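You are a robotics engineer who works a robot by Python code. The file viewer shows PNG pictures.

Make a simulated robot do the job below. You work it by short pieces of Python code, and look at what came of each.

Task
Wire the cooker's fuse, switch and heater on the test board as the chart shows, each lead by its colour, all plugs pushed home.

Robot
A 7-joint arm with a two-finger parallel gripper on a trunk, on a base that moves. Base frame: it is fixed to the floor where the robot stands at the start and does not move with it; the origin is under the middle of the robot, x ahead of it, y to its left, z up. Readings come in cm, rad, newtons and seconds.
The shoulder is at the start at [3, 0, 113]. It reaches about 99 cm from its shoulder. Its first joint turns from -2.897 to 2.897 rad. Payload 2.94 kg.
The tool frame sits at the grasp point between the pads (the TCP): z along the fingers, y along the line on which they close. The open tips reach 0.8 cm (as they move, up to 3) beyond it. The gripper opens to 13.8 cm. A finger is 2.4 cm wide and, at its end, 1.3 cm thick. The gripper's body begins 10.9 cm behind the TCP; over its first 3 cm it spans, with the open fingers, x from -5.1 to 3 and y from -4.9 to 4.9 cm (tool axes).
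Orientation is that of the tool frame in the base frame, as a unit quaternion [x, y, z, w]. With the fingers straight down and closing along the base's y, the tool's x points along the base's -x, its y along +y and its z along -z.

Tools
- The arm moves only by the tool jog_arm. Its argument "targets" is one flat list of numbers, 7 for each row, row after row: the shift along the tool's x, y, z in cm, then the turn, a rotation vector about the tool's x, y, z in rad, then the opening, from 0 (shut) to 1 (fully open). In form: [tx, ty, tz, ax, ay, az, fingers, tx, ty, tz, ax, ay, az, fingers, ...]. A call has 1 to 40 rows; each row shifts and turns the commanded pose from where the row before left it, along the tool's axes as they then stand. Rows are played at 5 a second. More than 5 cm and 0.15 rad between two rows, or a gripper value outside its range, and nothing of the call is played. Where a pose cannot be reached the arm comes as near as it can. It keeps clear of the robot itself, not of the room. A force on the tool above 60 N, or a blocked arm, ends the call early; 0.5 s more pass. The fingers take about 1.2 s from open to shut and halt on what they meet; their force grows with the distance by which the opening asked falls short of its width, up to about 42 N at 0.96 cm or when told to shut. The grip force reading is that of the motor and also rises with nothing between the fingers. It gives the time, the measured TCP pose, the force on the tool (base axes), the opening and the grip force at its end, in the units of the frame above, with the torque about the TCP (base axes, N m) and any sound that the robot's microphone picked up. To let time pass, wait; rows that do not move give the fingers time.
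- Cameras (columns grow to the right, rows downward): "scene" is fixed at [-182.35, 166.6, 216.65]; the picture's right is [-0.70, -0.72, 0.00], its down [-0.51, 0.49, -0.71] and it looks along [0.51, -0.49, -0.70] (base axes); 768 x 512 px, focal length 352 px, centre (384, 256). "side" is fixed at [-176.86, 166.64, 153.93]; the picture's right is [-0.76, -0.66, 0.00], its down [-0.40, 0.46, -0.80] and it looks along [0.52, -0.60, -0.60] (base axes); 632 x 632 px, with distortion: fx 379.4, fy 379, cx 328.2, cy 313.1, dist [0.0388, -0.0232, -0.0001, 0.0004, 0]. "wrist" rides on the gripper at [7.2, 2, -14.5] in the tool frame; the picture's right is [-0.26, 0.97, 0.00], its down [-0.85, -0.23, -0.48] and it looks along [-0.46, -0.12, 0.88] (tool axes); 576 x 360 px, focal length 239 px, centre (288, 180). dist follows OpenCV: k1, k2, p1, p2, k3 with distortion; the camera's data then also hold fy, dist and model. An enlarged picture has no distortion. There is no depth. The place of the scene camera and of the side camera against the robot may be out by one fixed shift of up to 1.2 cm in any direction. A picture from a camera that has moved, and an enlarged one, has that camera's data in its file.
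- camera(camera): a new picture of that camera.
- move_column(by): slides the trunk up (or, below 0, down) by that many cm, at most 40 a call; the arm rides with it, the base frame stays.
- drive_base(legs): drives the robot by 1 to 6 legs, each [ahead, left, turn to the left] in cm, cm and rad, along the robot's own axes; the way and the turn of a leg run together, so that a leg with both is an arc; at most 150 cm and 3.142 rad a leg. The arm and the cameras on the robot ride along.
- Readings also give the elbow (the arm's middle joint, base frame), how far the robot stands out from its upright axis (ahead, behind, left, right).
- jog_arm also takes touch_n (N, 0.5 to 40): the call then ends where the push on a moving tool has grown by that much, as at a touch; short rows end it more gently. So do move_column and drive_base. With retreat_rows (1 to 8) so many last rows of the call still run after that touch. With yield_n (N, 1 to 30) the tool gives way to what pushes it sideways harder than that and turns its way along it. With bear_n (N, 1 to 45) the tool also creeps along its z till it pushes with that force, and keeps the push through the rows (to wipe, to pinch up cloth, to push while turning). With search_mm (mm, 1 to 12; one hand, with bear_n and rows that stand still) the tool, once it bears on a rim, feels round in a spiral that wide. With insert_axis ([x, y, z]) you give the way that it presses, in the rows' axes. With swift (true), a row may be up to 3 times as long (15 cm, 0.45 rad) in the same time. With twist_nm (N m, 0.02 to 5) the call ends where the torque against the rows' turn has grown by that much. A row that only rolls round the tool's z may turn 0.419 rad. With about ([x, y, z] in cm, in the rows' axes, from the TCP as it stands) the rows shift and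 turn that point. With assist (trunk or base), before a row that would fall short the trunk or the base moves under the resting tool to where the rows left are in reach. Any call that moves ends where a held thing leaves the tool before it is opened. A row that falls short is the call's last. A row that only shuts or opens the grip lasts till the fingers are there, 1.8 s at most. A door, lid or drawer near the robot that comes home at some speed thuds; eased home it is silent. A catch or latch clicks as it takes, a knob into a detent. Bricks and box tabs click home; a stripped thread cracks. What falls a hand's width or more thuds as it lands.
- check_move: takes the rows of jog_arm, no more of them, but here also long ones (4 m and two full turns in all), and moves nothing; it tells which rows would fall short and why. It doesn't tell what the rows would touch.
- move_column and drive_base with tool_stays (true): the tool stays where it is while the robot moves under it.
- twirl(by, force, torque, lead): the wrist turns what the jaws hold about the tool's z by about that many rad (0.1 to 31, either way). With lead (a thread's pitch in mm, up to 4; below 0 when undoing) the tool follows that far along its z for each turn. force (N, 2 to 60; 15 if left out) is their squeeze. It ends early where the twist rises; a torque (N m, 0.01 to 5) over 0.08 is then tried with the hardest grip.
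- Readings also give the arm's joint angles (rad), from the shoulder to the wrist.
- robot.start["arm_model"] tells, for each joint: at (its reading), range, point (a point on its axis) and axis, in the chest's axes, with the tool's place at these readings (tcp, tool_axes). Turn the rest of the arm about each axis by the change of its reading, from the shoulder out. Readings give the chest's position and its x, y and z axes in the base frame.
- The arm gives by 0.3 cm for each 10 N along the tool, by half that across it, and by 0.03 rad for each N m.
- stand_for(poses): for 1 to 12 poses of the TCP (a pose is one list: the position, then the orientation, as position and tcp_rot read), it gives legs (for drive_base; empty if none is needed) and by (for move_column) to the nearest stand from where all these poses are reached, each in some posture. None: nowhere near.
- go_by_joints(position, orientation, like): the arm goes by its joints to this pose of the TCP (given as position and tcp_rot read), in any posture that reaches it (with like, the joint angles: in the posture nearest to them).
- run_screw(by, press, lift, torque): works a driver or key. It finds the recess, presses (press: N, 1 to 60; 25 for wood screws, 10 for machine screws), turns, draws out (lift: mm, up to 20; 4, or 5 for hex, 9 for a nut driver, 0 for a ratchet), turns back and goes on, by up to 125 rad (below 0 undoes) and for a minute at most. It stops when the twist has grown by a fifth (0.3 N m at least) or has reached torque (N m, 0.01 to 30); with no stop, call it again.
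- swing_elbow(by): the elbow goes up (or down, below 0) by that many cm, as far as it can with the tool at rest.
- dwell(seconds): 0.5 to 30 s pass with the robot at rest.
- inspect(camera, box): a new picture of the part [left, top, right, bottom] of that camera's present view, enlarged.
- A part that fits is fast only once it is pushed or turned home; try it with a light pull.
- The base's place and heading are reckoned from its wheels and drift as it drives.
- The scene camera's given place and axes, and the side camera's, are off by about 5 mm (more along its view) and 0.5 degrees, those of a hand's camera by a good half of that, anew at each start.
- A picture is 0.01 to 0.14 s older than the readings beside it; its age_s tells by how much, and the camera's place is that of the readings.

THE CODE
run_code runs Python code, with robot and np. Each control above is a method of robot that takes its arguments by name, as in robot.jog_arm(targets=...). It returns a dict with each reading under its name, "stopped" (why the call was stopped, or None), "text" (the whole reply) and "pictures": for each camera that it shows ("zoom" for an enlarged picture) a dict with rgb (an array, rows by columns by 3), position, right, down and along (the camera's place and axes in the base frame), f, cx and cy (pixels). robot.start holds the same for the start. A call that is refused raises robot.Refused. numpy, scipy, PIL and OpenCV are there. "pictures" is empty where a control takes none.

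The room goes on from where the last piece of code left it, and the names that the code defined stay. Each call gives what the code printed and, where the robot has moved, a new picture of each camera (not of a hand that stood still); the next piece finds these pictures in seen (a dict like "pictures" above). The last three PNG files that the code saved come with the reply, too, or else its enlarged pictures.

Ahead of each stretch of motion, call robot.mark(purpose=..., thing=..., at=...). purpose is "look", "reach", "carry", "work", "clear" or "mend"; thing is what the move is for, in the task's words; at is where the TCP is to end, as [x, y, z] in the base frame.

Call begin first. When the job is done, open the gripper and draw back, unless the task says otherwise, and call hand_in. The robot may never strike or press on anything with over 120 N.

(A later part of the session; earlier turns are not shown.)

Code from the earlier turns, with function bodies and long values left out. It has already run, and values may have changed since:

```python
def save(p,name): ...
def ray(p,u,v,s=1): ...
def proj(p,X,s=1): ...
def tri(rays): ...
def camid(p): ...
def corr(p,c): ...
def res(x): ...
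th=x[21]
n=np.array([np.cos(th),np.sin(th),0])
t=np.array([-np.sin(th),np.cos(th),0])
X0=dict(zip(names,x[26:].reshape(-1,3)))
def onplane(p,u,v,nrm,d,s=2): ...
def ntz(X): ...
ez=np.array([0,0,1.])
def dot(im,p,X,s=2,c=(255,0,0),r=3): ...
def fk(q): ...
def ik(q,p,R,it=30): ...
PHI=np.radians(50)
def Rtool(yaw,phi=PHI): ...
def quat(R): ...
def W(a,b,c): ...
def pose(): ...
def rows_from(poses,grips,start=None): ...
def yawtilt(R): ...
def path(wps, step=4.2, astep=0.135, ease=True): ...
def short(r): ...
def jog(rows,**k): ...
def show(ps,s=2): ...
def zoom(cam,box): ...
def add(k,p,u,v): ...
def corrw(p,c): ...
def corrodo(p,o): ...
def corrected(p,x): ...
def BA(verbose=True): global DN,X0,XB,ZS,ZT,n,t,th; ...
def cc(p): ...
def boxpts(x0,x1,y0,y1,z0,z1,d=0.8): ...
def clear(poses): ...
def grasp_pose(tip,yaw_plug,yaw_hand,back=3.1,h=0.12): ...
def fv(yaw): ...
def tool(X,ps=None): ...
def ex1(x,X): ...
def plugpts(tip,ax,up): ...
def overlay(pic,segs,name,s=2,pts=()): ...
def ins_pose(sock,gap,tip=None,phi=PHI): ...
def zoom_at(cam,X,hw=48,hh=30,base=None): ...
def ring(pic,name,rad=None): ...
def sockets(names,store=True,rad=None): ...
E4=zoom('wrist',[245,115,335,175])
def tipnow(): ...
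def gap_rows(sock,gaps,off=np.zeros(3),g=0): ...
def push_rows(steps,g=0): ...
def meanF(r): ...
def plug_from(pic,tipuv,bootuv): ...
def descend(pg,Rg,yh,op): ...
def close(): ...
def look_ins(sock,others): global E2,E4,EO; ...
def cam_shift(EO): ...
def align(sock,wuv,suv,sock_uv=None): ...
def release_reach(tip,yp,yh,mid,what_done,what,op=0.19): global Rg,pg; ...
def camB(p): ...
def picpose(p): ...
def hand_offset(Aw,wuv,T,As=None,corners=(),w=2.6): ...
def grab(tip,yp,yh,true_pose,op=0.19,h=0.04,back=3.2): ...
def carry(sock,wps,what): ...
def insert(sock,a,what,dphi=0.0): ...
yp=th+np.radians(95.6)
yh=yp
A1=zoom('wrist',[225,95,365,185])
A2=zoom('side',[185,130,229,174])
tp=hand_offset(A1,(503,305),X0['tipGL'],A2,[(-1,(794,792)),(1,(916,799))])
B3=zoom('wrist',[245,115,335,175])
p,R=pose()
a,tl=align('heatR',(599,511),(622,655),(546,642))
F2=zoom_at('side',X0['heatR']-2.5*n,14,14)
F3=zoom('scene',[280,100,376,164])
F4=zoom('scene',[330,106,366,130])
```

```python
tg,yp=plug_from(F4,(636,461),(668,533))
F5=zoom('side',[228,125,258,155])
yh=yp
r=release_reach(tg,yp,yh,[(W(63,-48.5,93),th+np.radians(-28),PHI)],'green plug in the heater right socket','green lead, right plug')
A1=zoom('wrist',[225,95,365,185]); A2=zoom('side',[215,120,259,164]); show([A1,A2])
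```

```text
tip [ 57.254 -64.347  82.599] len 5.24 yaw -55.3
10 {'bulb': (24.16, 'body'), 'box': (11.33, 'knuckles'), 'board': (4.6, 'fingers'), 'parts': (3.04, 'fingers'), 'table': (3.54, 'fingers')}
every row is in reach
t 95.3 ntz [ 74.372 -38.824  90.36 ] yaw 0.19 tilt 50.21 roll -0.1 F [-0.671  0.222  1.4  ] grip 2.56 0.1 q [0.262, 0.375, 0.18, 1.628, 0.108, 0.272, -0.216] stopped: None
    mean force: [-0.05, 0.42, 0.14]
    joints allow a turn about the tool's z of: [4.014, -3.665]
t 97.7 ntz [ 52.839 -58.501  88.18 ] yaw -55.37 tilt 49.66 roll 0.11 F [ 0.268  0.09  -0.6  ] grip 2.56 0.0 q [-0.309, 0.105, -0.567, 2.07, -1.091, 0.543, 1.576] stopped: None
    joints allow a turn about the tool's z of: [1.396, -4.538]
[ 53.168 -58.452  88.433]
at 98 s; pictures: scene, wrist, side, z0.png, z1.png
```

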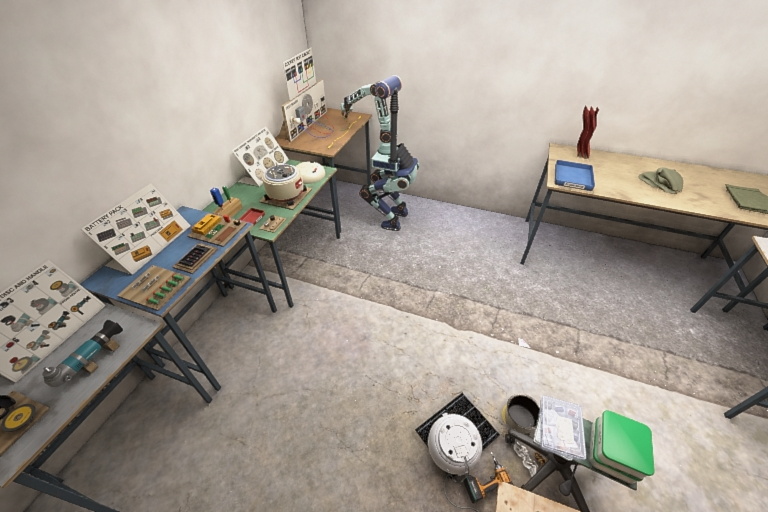

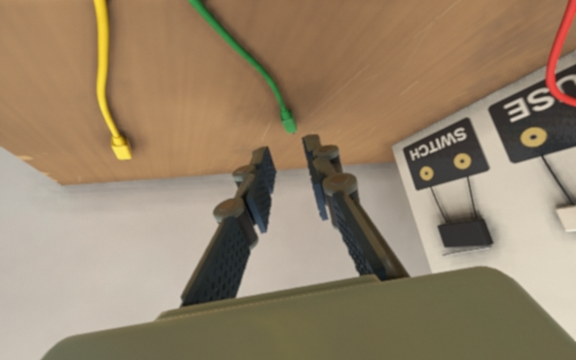

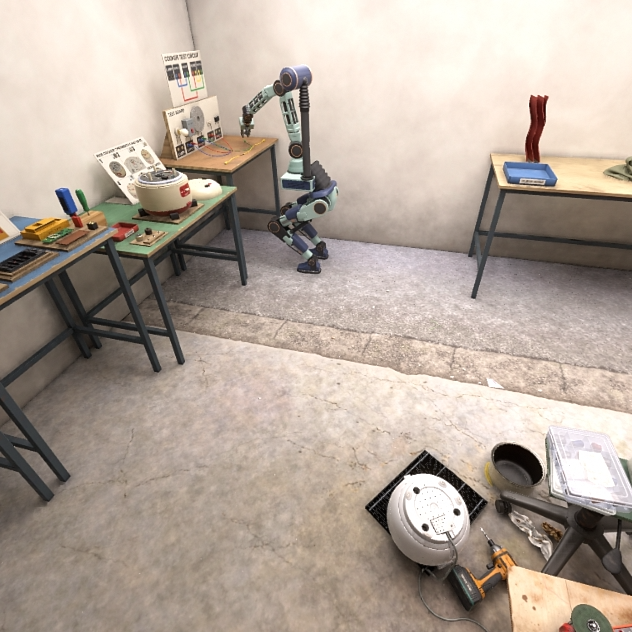

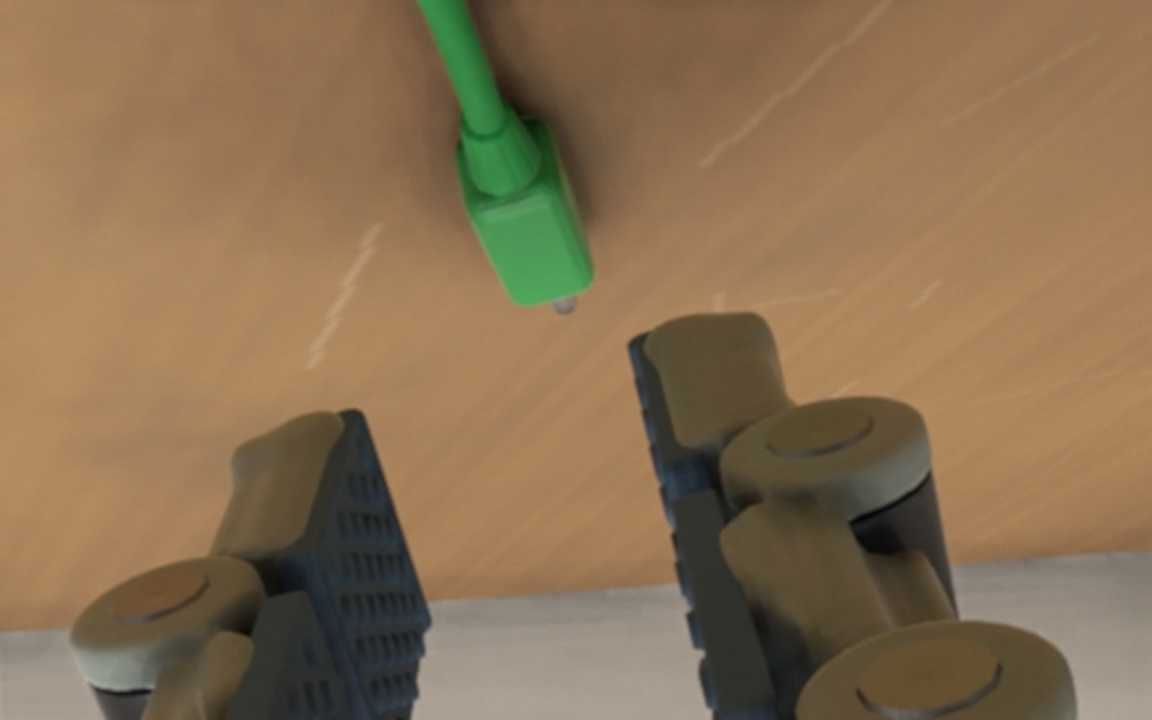

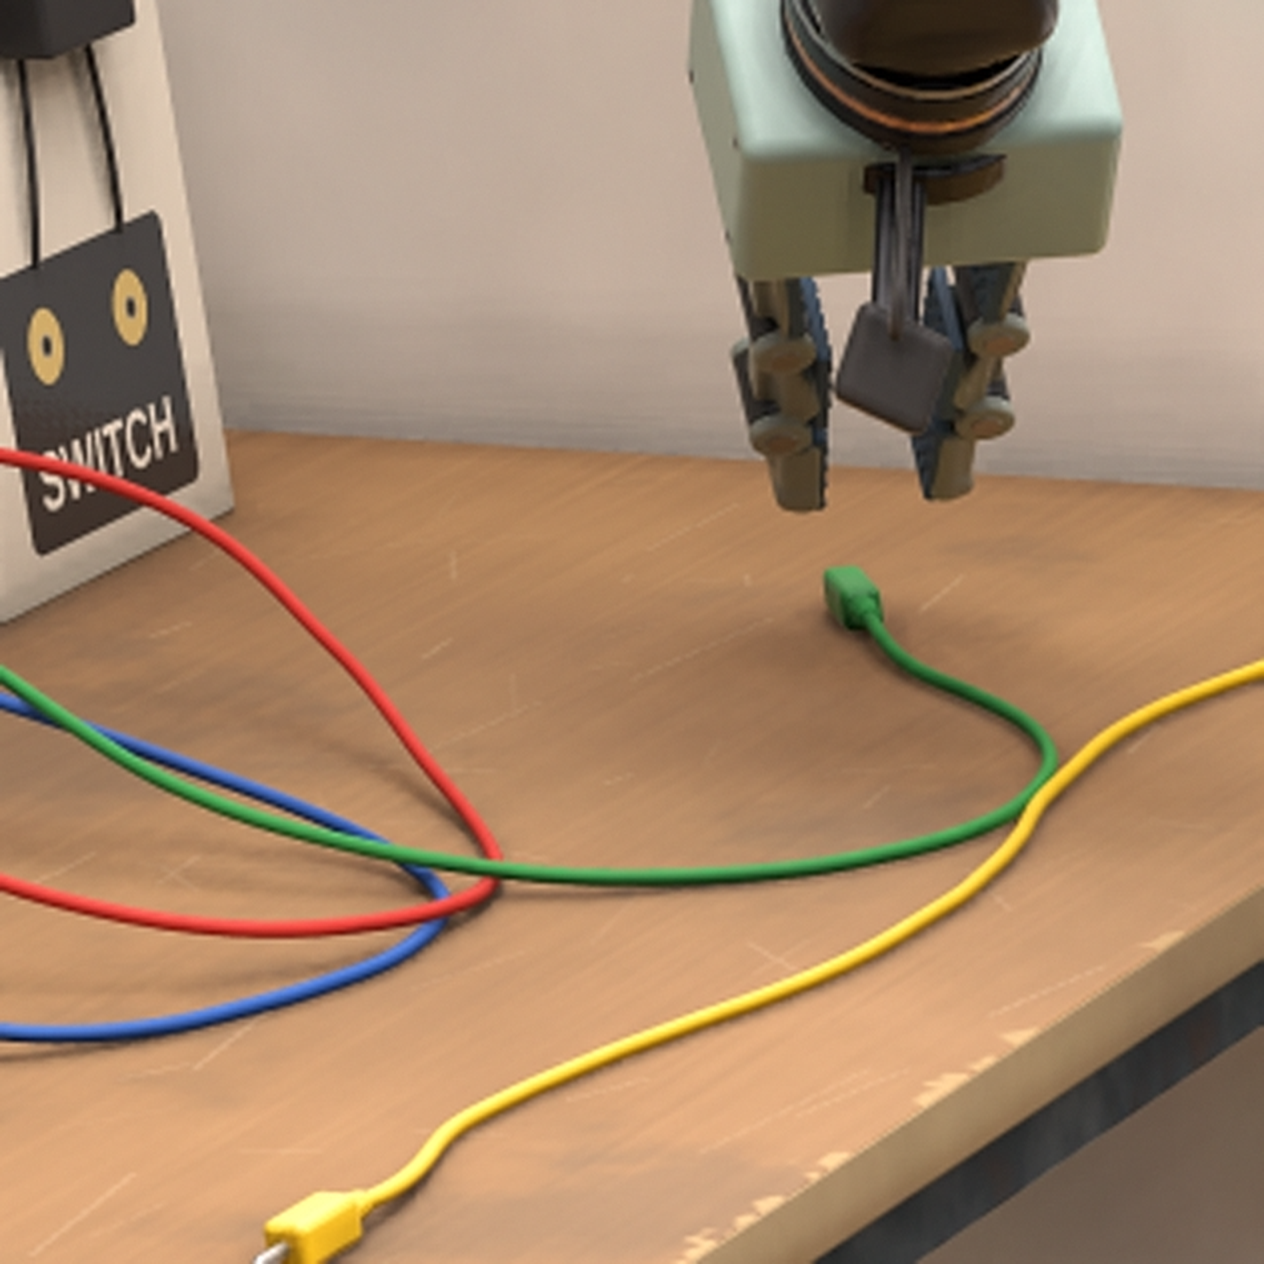

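```python
plug_from(A1,(565,304),(485,123))
EO=sockets(['fuseR','swL','swR'],store=False); E4=A1; print('shift',ntz(cam_shift(EO)))
tg2=tg-0.15*fv(yp)
tp=hand_offset(A1,(565,304),tg2,A2,[(1,(825,511)),(-1,(925,500))])
r=grab(tg2,yp,yh,tp,h=0.06); PG=pose()
B3=zoom('wrist',[245,115,335,175]); show([B3])
```

```text
tip [ 57.09  -63.96   82.599] len 4.98 yaw -54.5
fuseR dt,dz,r [ 0.165 -0.037  0.921] n 72 err 0.005
swL dt,dz,r [ 0.127 -0.017  0.923] n 72 err 0.004
swR dt,dz,r [ 0.088 -0.003  0.925] n 72 err 0.004
shift [ 0.167 -0.207 -0.003]
offset [-0.089 -0.048  0.119] res [ 0.616 -0.213 -0.582 -0.407 -0.413  1.003] pic-vs-reading [0.053 0.026 0.017]
t 100.2 ntz [ 54.623 -60.416  85.01 ] yaw -55.15 tilt 50.1 roll -0.14 F [-0.313  0.044  0.8  ] grip 2.56 0.1 q [-0.276, 0.23, -0.6, 2.047, -1.152, 0.429, 1.667] stopped: None
    joints allow a turn about the tool's z of: [3.316, -4.712]
t 101.6 ntz [ 54.596 -60.336  84.91 ] yaw -55.15 tilt 50.1 roll -0.14 F [-0.315  0.939  0.6  ] grip 1.15 41.3 q [-0.278, 0.229, -0.6, 2.049, -1.154, 0.431, 1.669] stopped: None
    mean force: [0.09, 0.21, -0.06]
    joints allow a turn about the tool's z of: [3.316, -4.712]
at 102 s; pictures: scene, wrist, side, z0.png
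```

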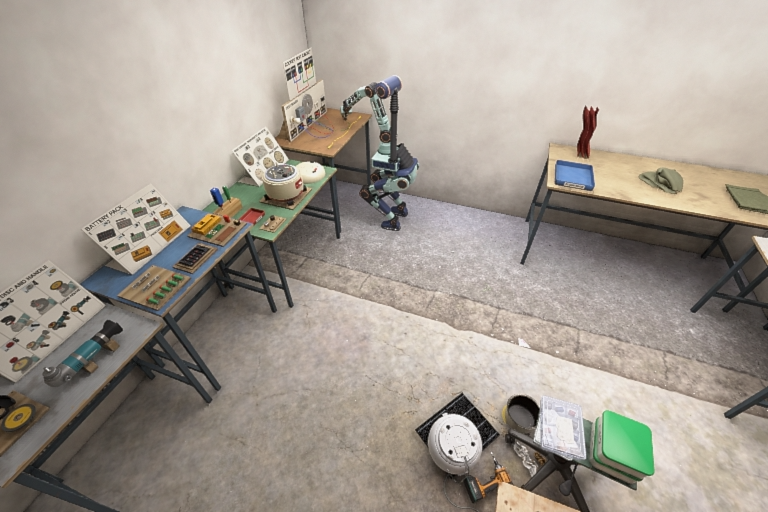

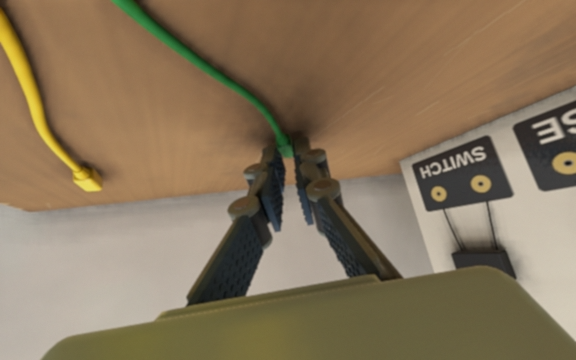

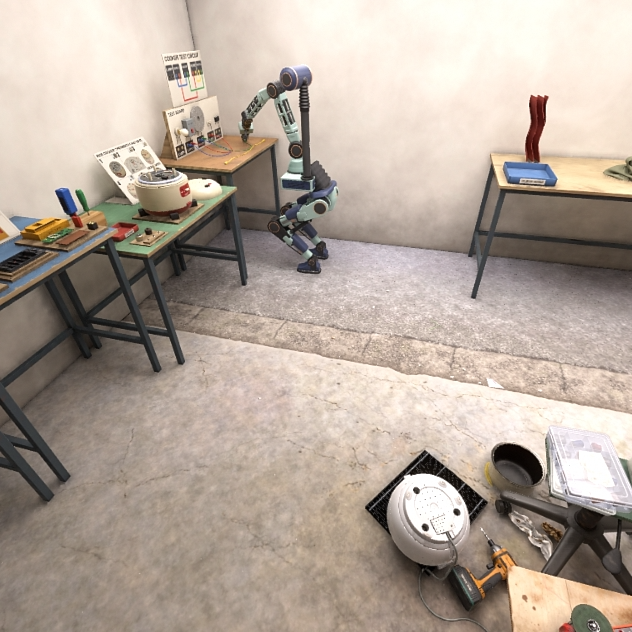

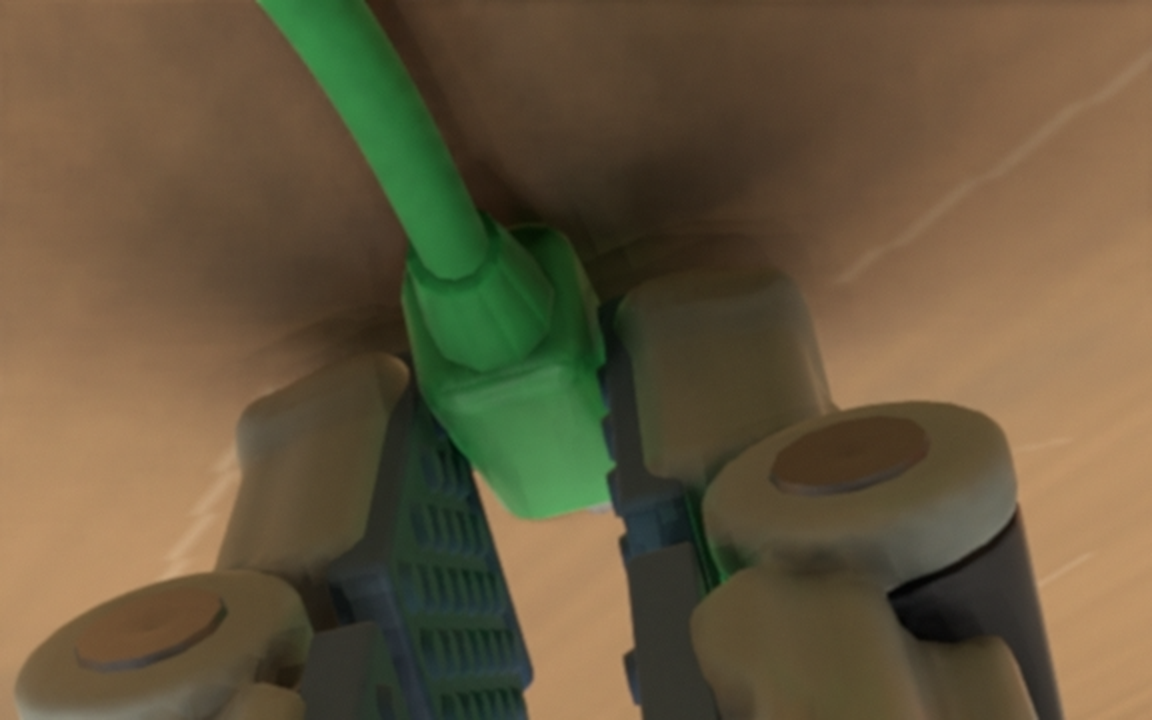

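```python
TIP=np.array([-1.0,-0.1,5.1])
p,R=pose()
r=carry('swR',[(p+3*ez+1.0*n-0.6*t,th+np.radians(-47),PHI),(W(63.5,-64,90.6),th+np.radians(-15),PHI)],'green lead, right plug, to the switch right socket')
look_ins('swR',['swL','fuseR'])
```

```text
10 {'bulb': (40.69, 'wrist'), 'box': (32.85, 'body'), 'board': (3.52, 'fingers'), 'parts': (3.97, 'knuckles'), 'table': (3.28, 'fingers')}
every row is in reach
t 104.1 ntz [ 71.3  -65.6   90.59] yaw -0.01 tilt 49.92 roll -0.19 F [-0.403  0.089  0.6  ] grip 1.15 41.8 q [0.977, 0.628, 0.585, 1.312, 0.244, 0.546, -0.78] stopped: None
    joints allow a turn about the tool's z of: [4.189, -2.967]
[ 71.21  -65.462  90.526]
swR dt,dz,r [-0.006  0.047  1.   ] n 18 err 0.009
swL dt,dz,r [0.034 0.053 1.   ] n 72 err 0.005
fuseR dt,dz,r [0.054 0.046 1.   ] n 72 err 0.005
at 104 s; pictures: scene, wrist, side, z0.png, z1.png
```

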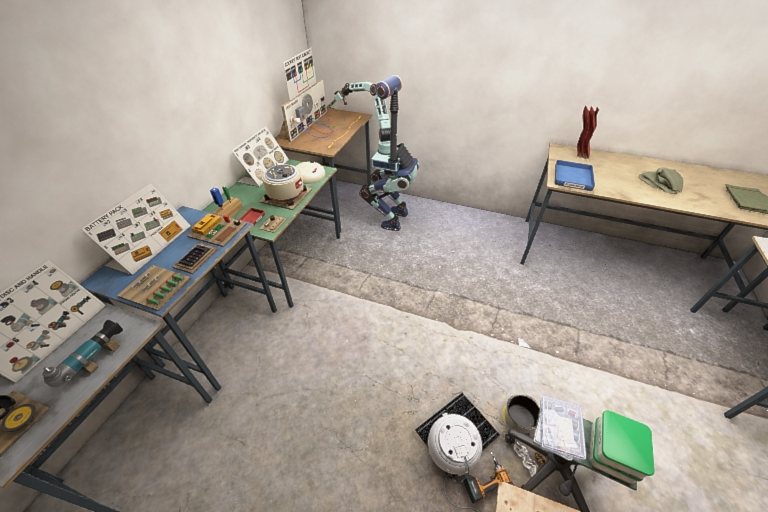

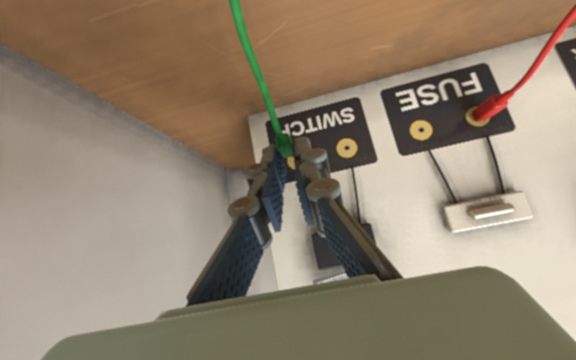

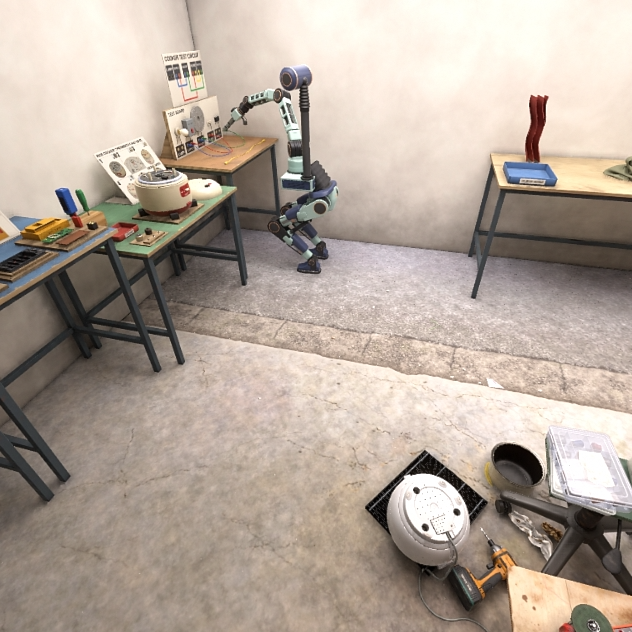

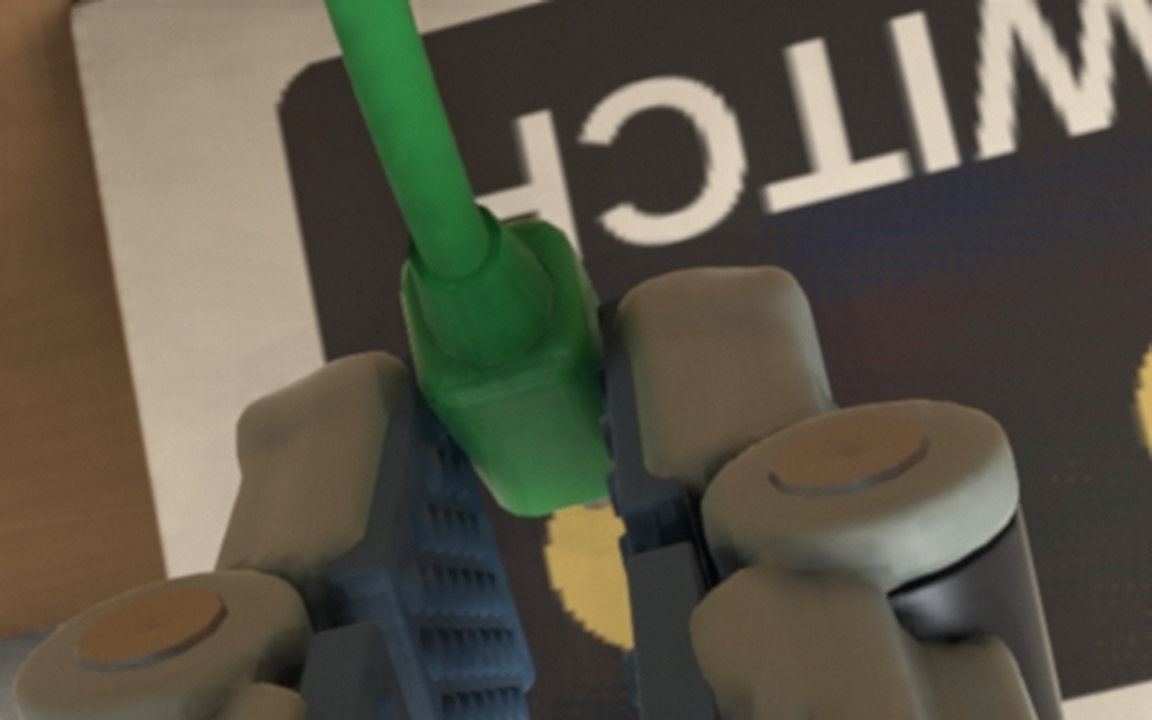

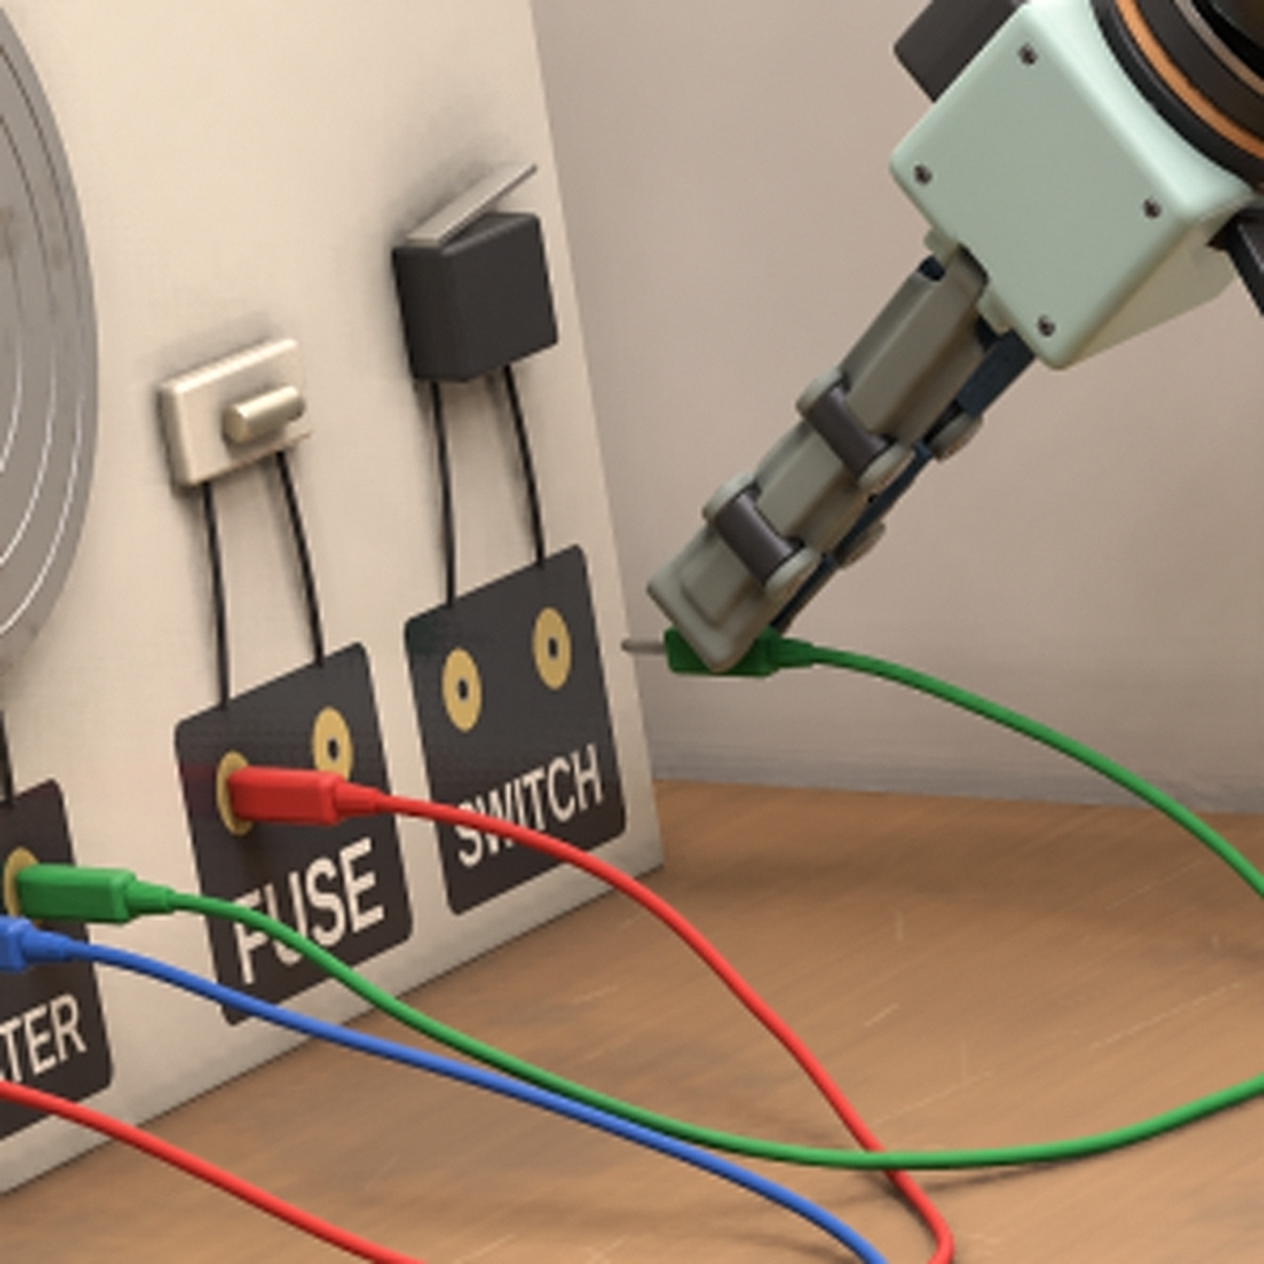

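```python
a,tl=align('swR',(595,494),(622,645),(553,648))
ok=insert('swR',a,'green plug into the switch right socket')
F2=zoom_at('side',X0['swR']-2.5*n,14,14); F3=zoom('scene',[280,100,376,164]); show([F2,F3])
```

```text
side bias [-1.855  0.49 ]
shift [ 0.075 -0.02  -0.071] tip in tool [-1.109 -0.201  5.088] miss [0.02, 0.02] to go [ 1.778  0.268 -0.079]
t 105.9 ntz [ 73.5   -65.377  90.58 ] yaw 0.09 tilt 49.91 roll -0.24 F [-0.58  -0.493  0.1  ] grip 1.15 42.1 q [0.911, 0.668, 0.546, 1.234, 0.216, 0.564, -0.738] stopped: None
    joints allow a turn about the tool's z of: [4.189, -2.967]
t 108.1 ntz [ 74.654 -65.504  90.49 ] yaw 0.15 tilt 49.03 roll -0.19 F [-14.94    1.403   0.9  ] grip 1.15 41.5 q [0.86, 0.703, 0.511, 1.155, 0.19, 0.609, -0.702] stopped: None
    joints allow a turn about the tool's z of: [4.189, -2.967]
    heard: snap
depth 1.58
t 109.2 ntz [ 74.591 -65.473  90.59 ] yaw -0.25 tilt 50.0 roll -0.11 F [ 2.194 -1.427 -2.4  ] grip 1.15 41.8 q [0.881, 0.691, 0.529, 1.192, 0.206, 0.572, -0.717] stopped: None
    mean force: [3.27, -0.32, -1.76]
    joints allow a turn about the tool's z of: [4.189, -2.967]
pull [ 2.785 -1.743 -1.76 ] moved [-0.063  0.031  0.1  ] depth 1.51
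at 109 s; pictures: scene, wrist, side, z0.png, z1.png
```

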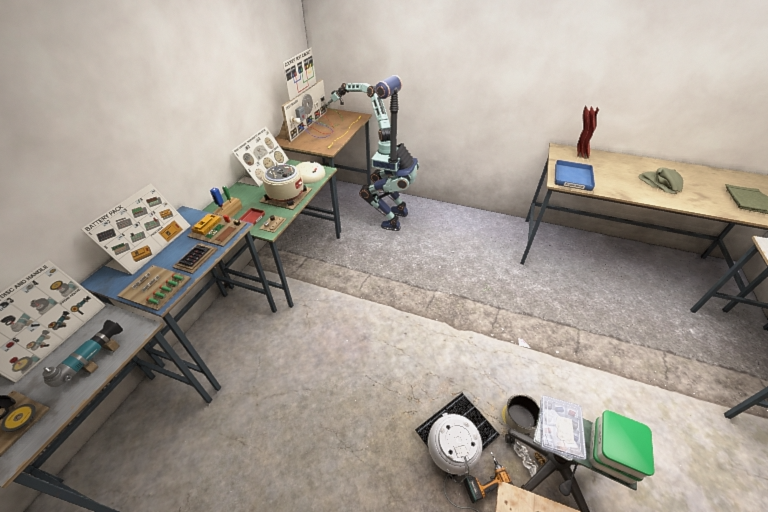

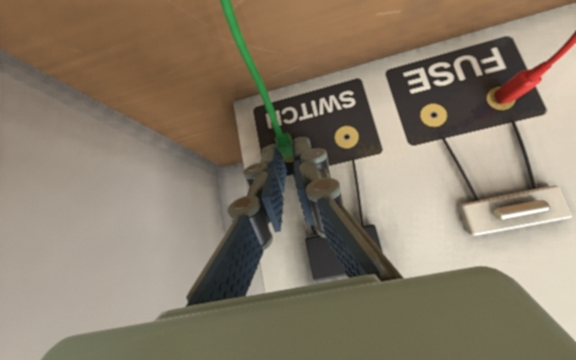

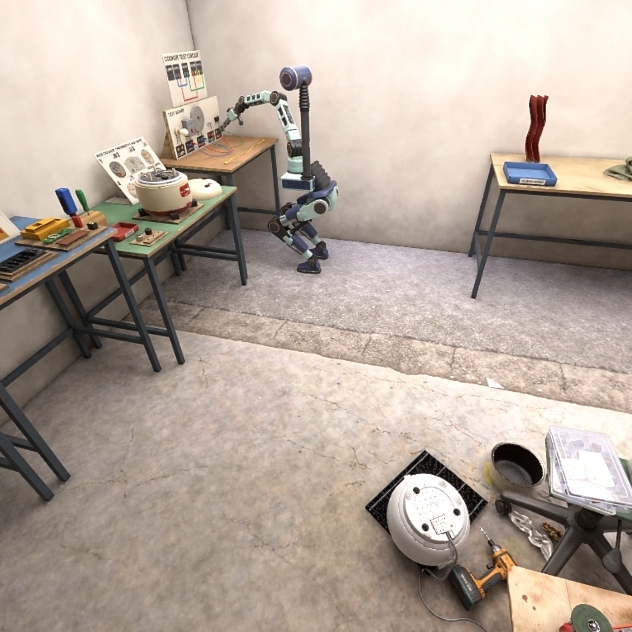

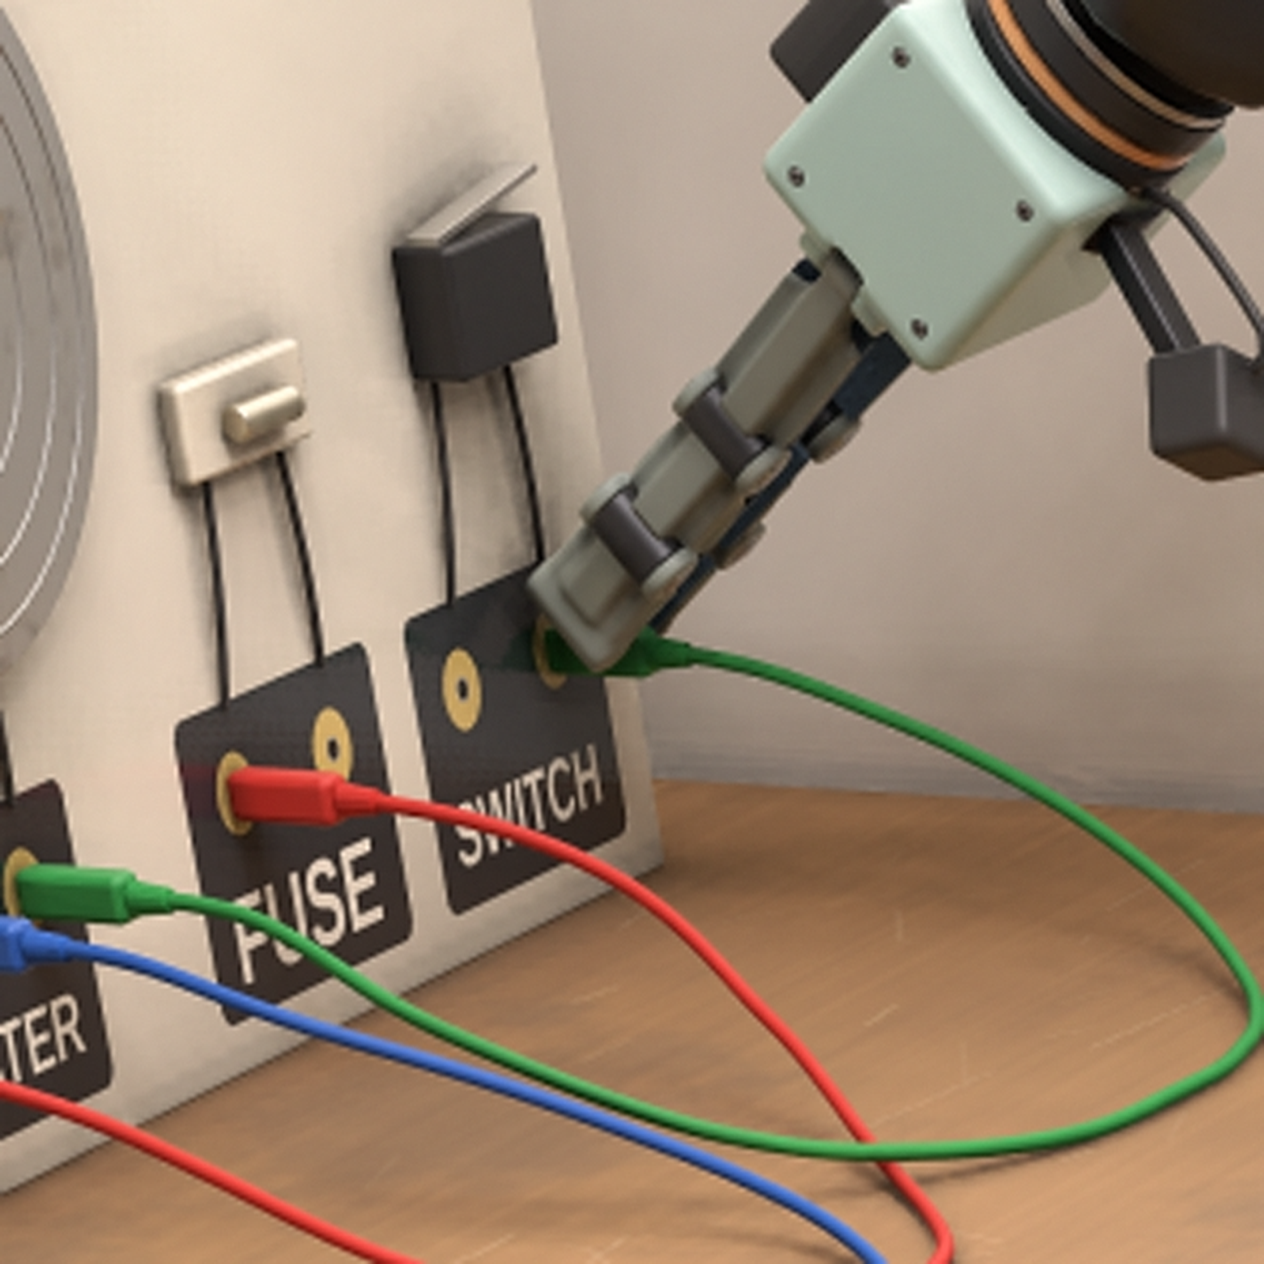

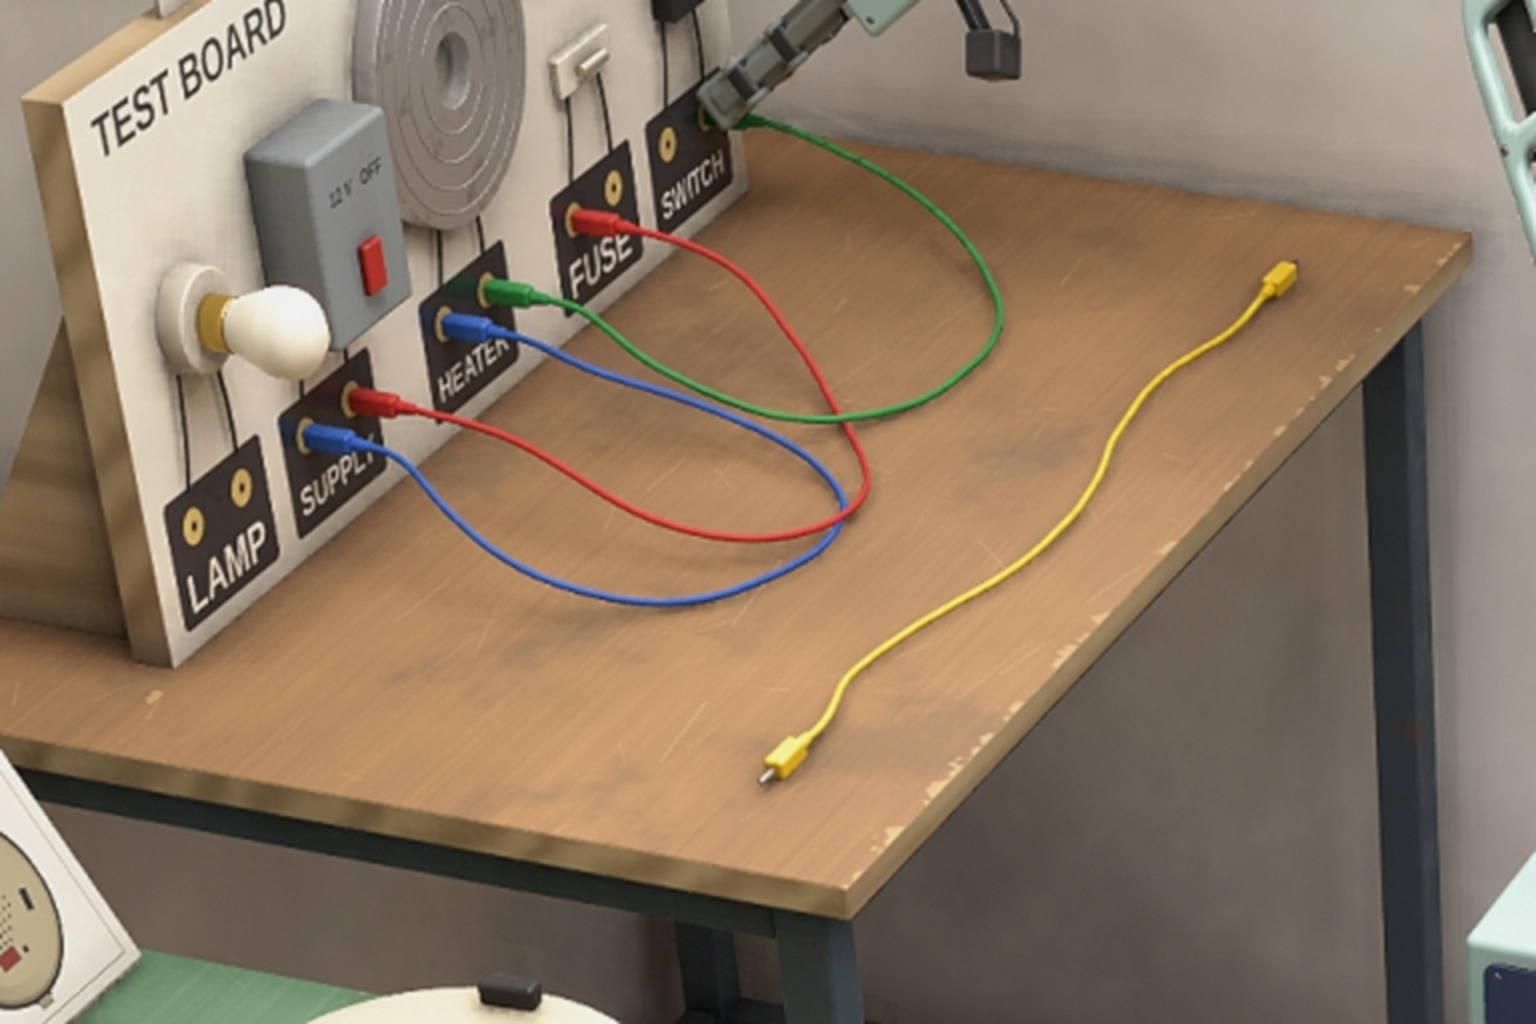

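```python
yp=th+np.radians(89.5); yh=yp
r=release_reach(X0['tipYL'],yp,yh,[(W(56,-36,94),th+np.radians(48),PHI)],'green plug in the switch right socket','yellow lead, left plug')
A1=zoom('wrist',[225,95,365,185]); A2=zoom('side',[195,130,239,174]); show([A1,A2])
```

```text
18 {'bulb': (20.66, 'fingers'), 'box': (17.07, 'fingers'), 'board': (4.65, 'fingers'), 'parts': (2.94, 'fingers'), 'table': (3.54, 'fingers')}
every row is in reach
t 110.0 ntz [ 74.452 -65.393  90.57 ] yaw -0.35 tilt 50.01 roll -0.07 F [ 0.447  0.224 -0.6  ] grip 2.59 0.1 q [0.883, 0.689, 0.529, 1.194, 0.206, 0.574, -0.717] stopped: None
    mean force: [0.87, -0.02, -0.69]
    joints allow a turn about the tool's z of: [4.189, -2.967]
t 114.1 ntz [42.573 -8.968 88.42 ] yaw 89.66 tilt 49.85 roll 0.13 F [ 0.136 -1.073 -0.3  ] grip 2.59 0.1 q [1.096, 0.36, 1.379, 2.047, 0.644, 0.895, -1.714] stopped: None
    joints allow a turn about the tool's z of: [4.887, -2.793]
[42.96  -9.141 88.433]
at 114 s; pictures: scene, wrist, side, z0.png, z1.png
```

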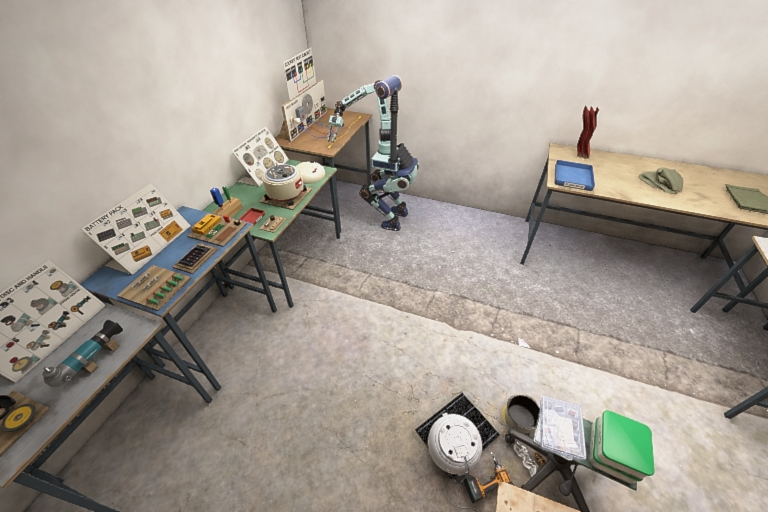

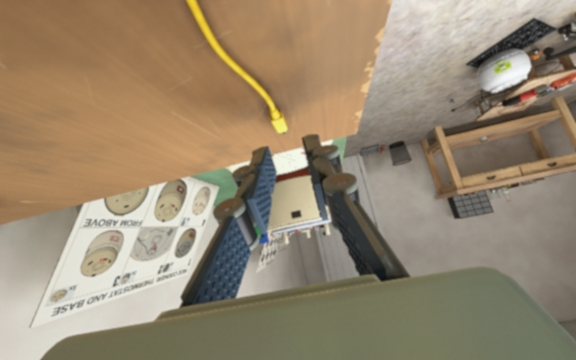

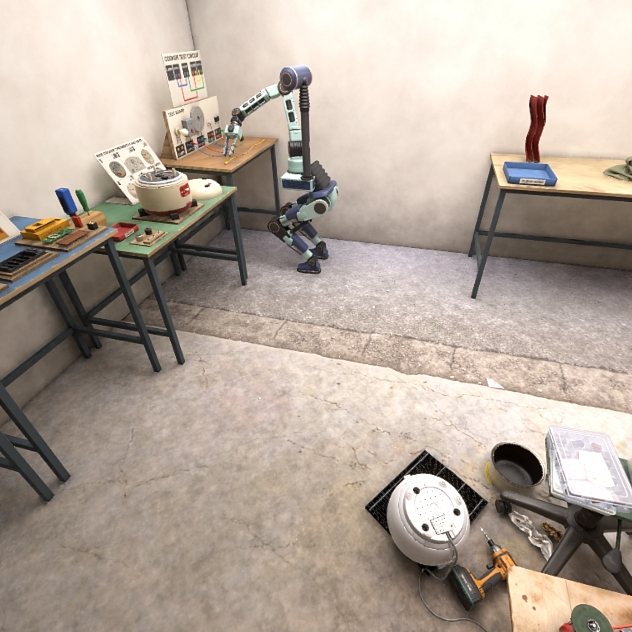

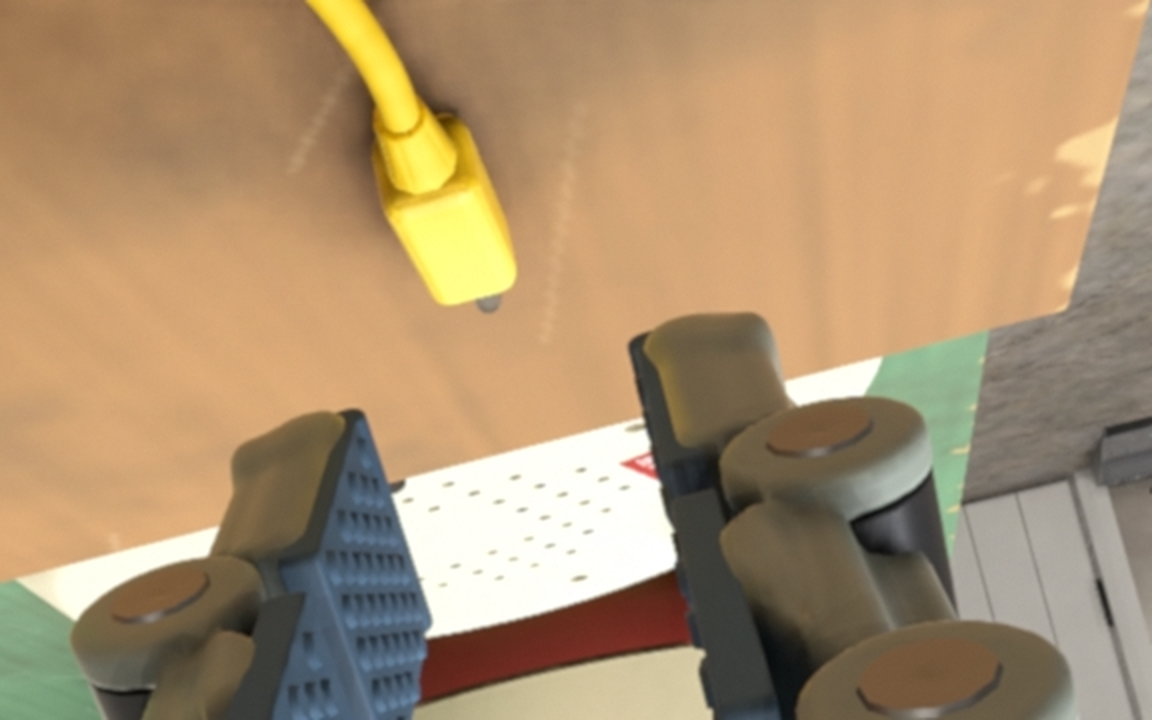

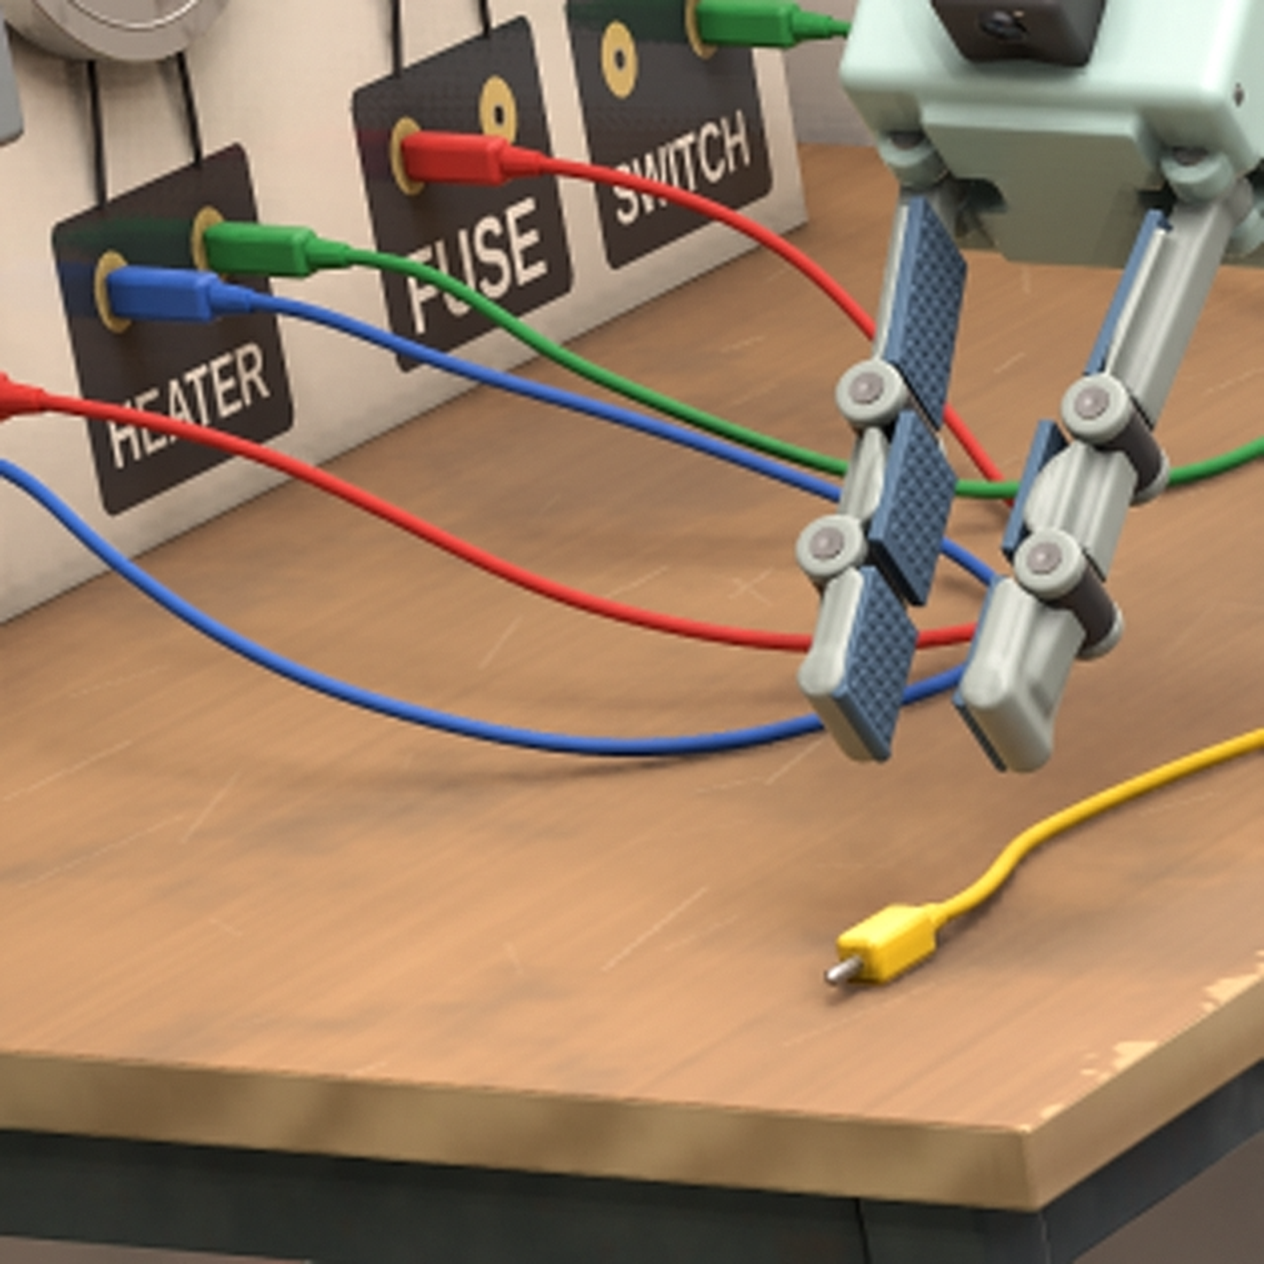

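```python
plug_from(A1,(488,301),(398,121))
tp=hand_offset(A1,(488,301),X0['tipYL'],A2,[(-1,(888,761)),(1,(1001,771))])
r=grab(X0['tipYL'],yp,yh,tp,h=0.03,back=3.25); PG=pose()
B3=zoom('wrist',[245,115,335,175]); show([B3])
```

```text
tip [43.207 -2.129 82.599] len 4.91 yaw 89.5
offset [-0.156 -0.076  0.154] res [ 0.885 -1.017  1.591  0.952 -1.123  0.072] pic-vs-reading [-0.023  0.162 -0.04 ]
t 116.5 ntz [43.307 -6.709 84.9  ] yaw 89.64 tilt 49.99 roll 0.1 F [-0.134  0.179  0.1  ] grip 2.59 0.1 q [0.927, 0.452, 1.278, 2.068, 0.602, 0.759, -1.709] stopped: None
    joints allow a turn about the tool's z of: [4.887, -2.793]
t 117.9 ntz [43.294 -6.713 84.9  ] yaw 89.64 tilt 49.99 roll 0.1 F [ 0.09  -0.268  0.2  ] grip 1.15 42.3 q [0.927, 0.452, 1.278, 2.068, 0.602, 0.759, -1.709] stopped: None
    mean force: [0.08, 0.09, -0.04]
    joints allow a turn about the tool's z of: [4.887, -2.793]
at 118 s; pictures: scene, wrist, side, z0.png
```

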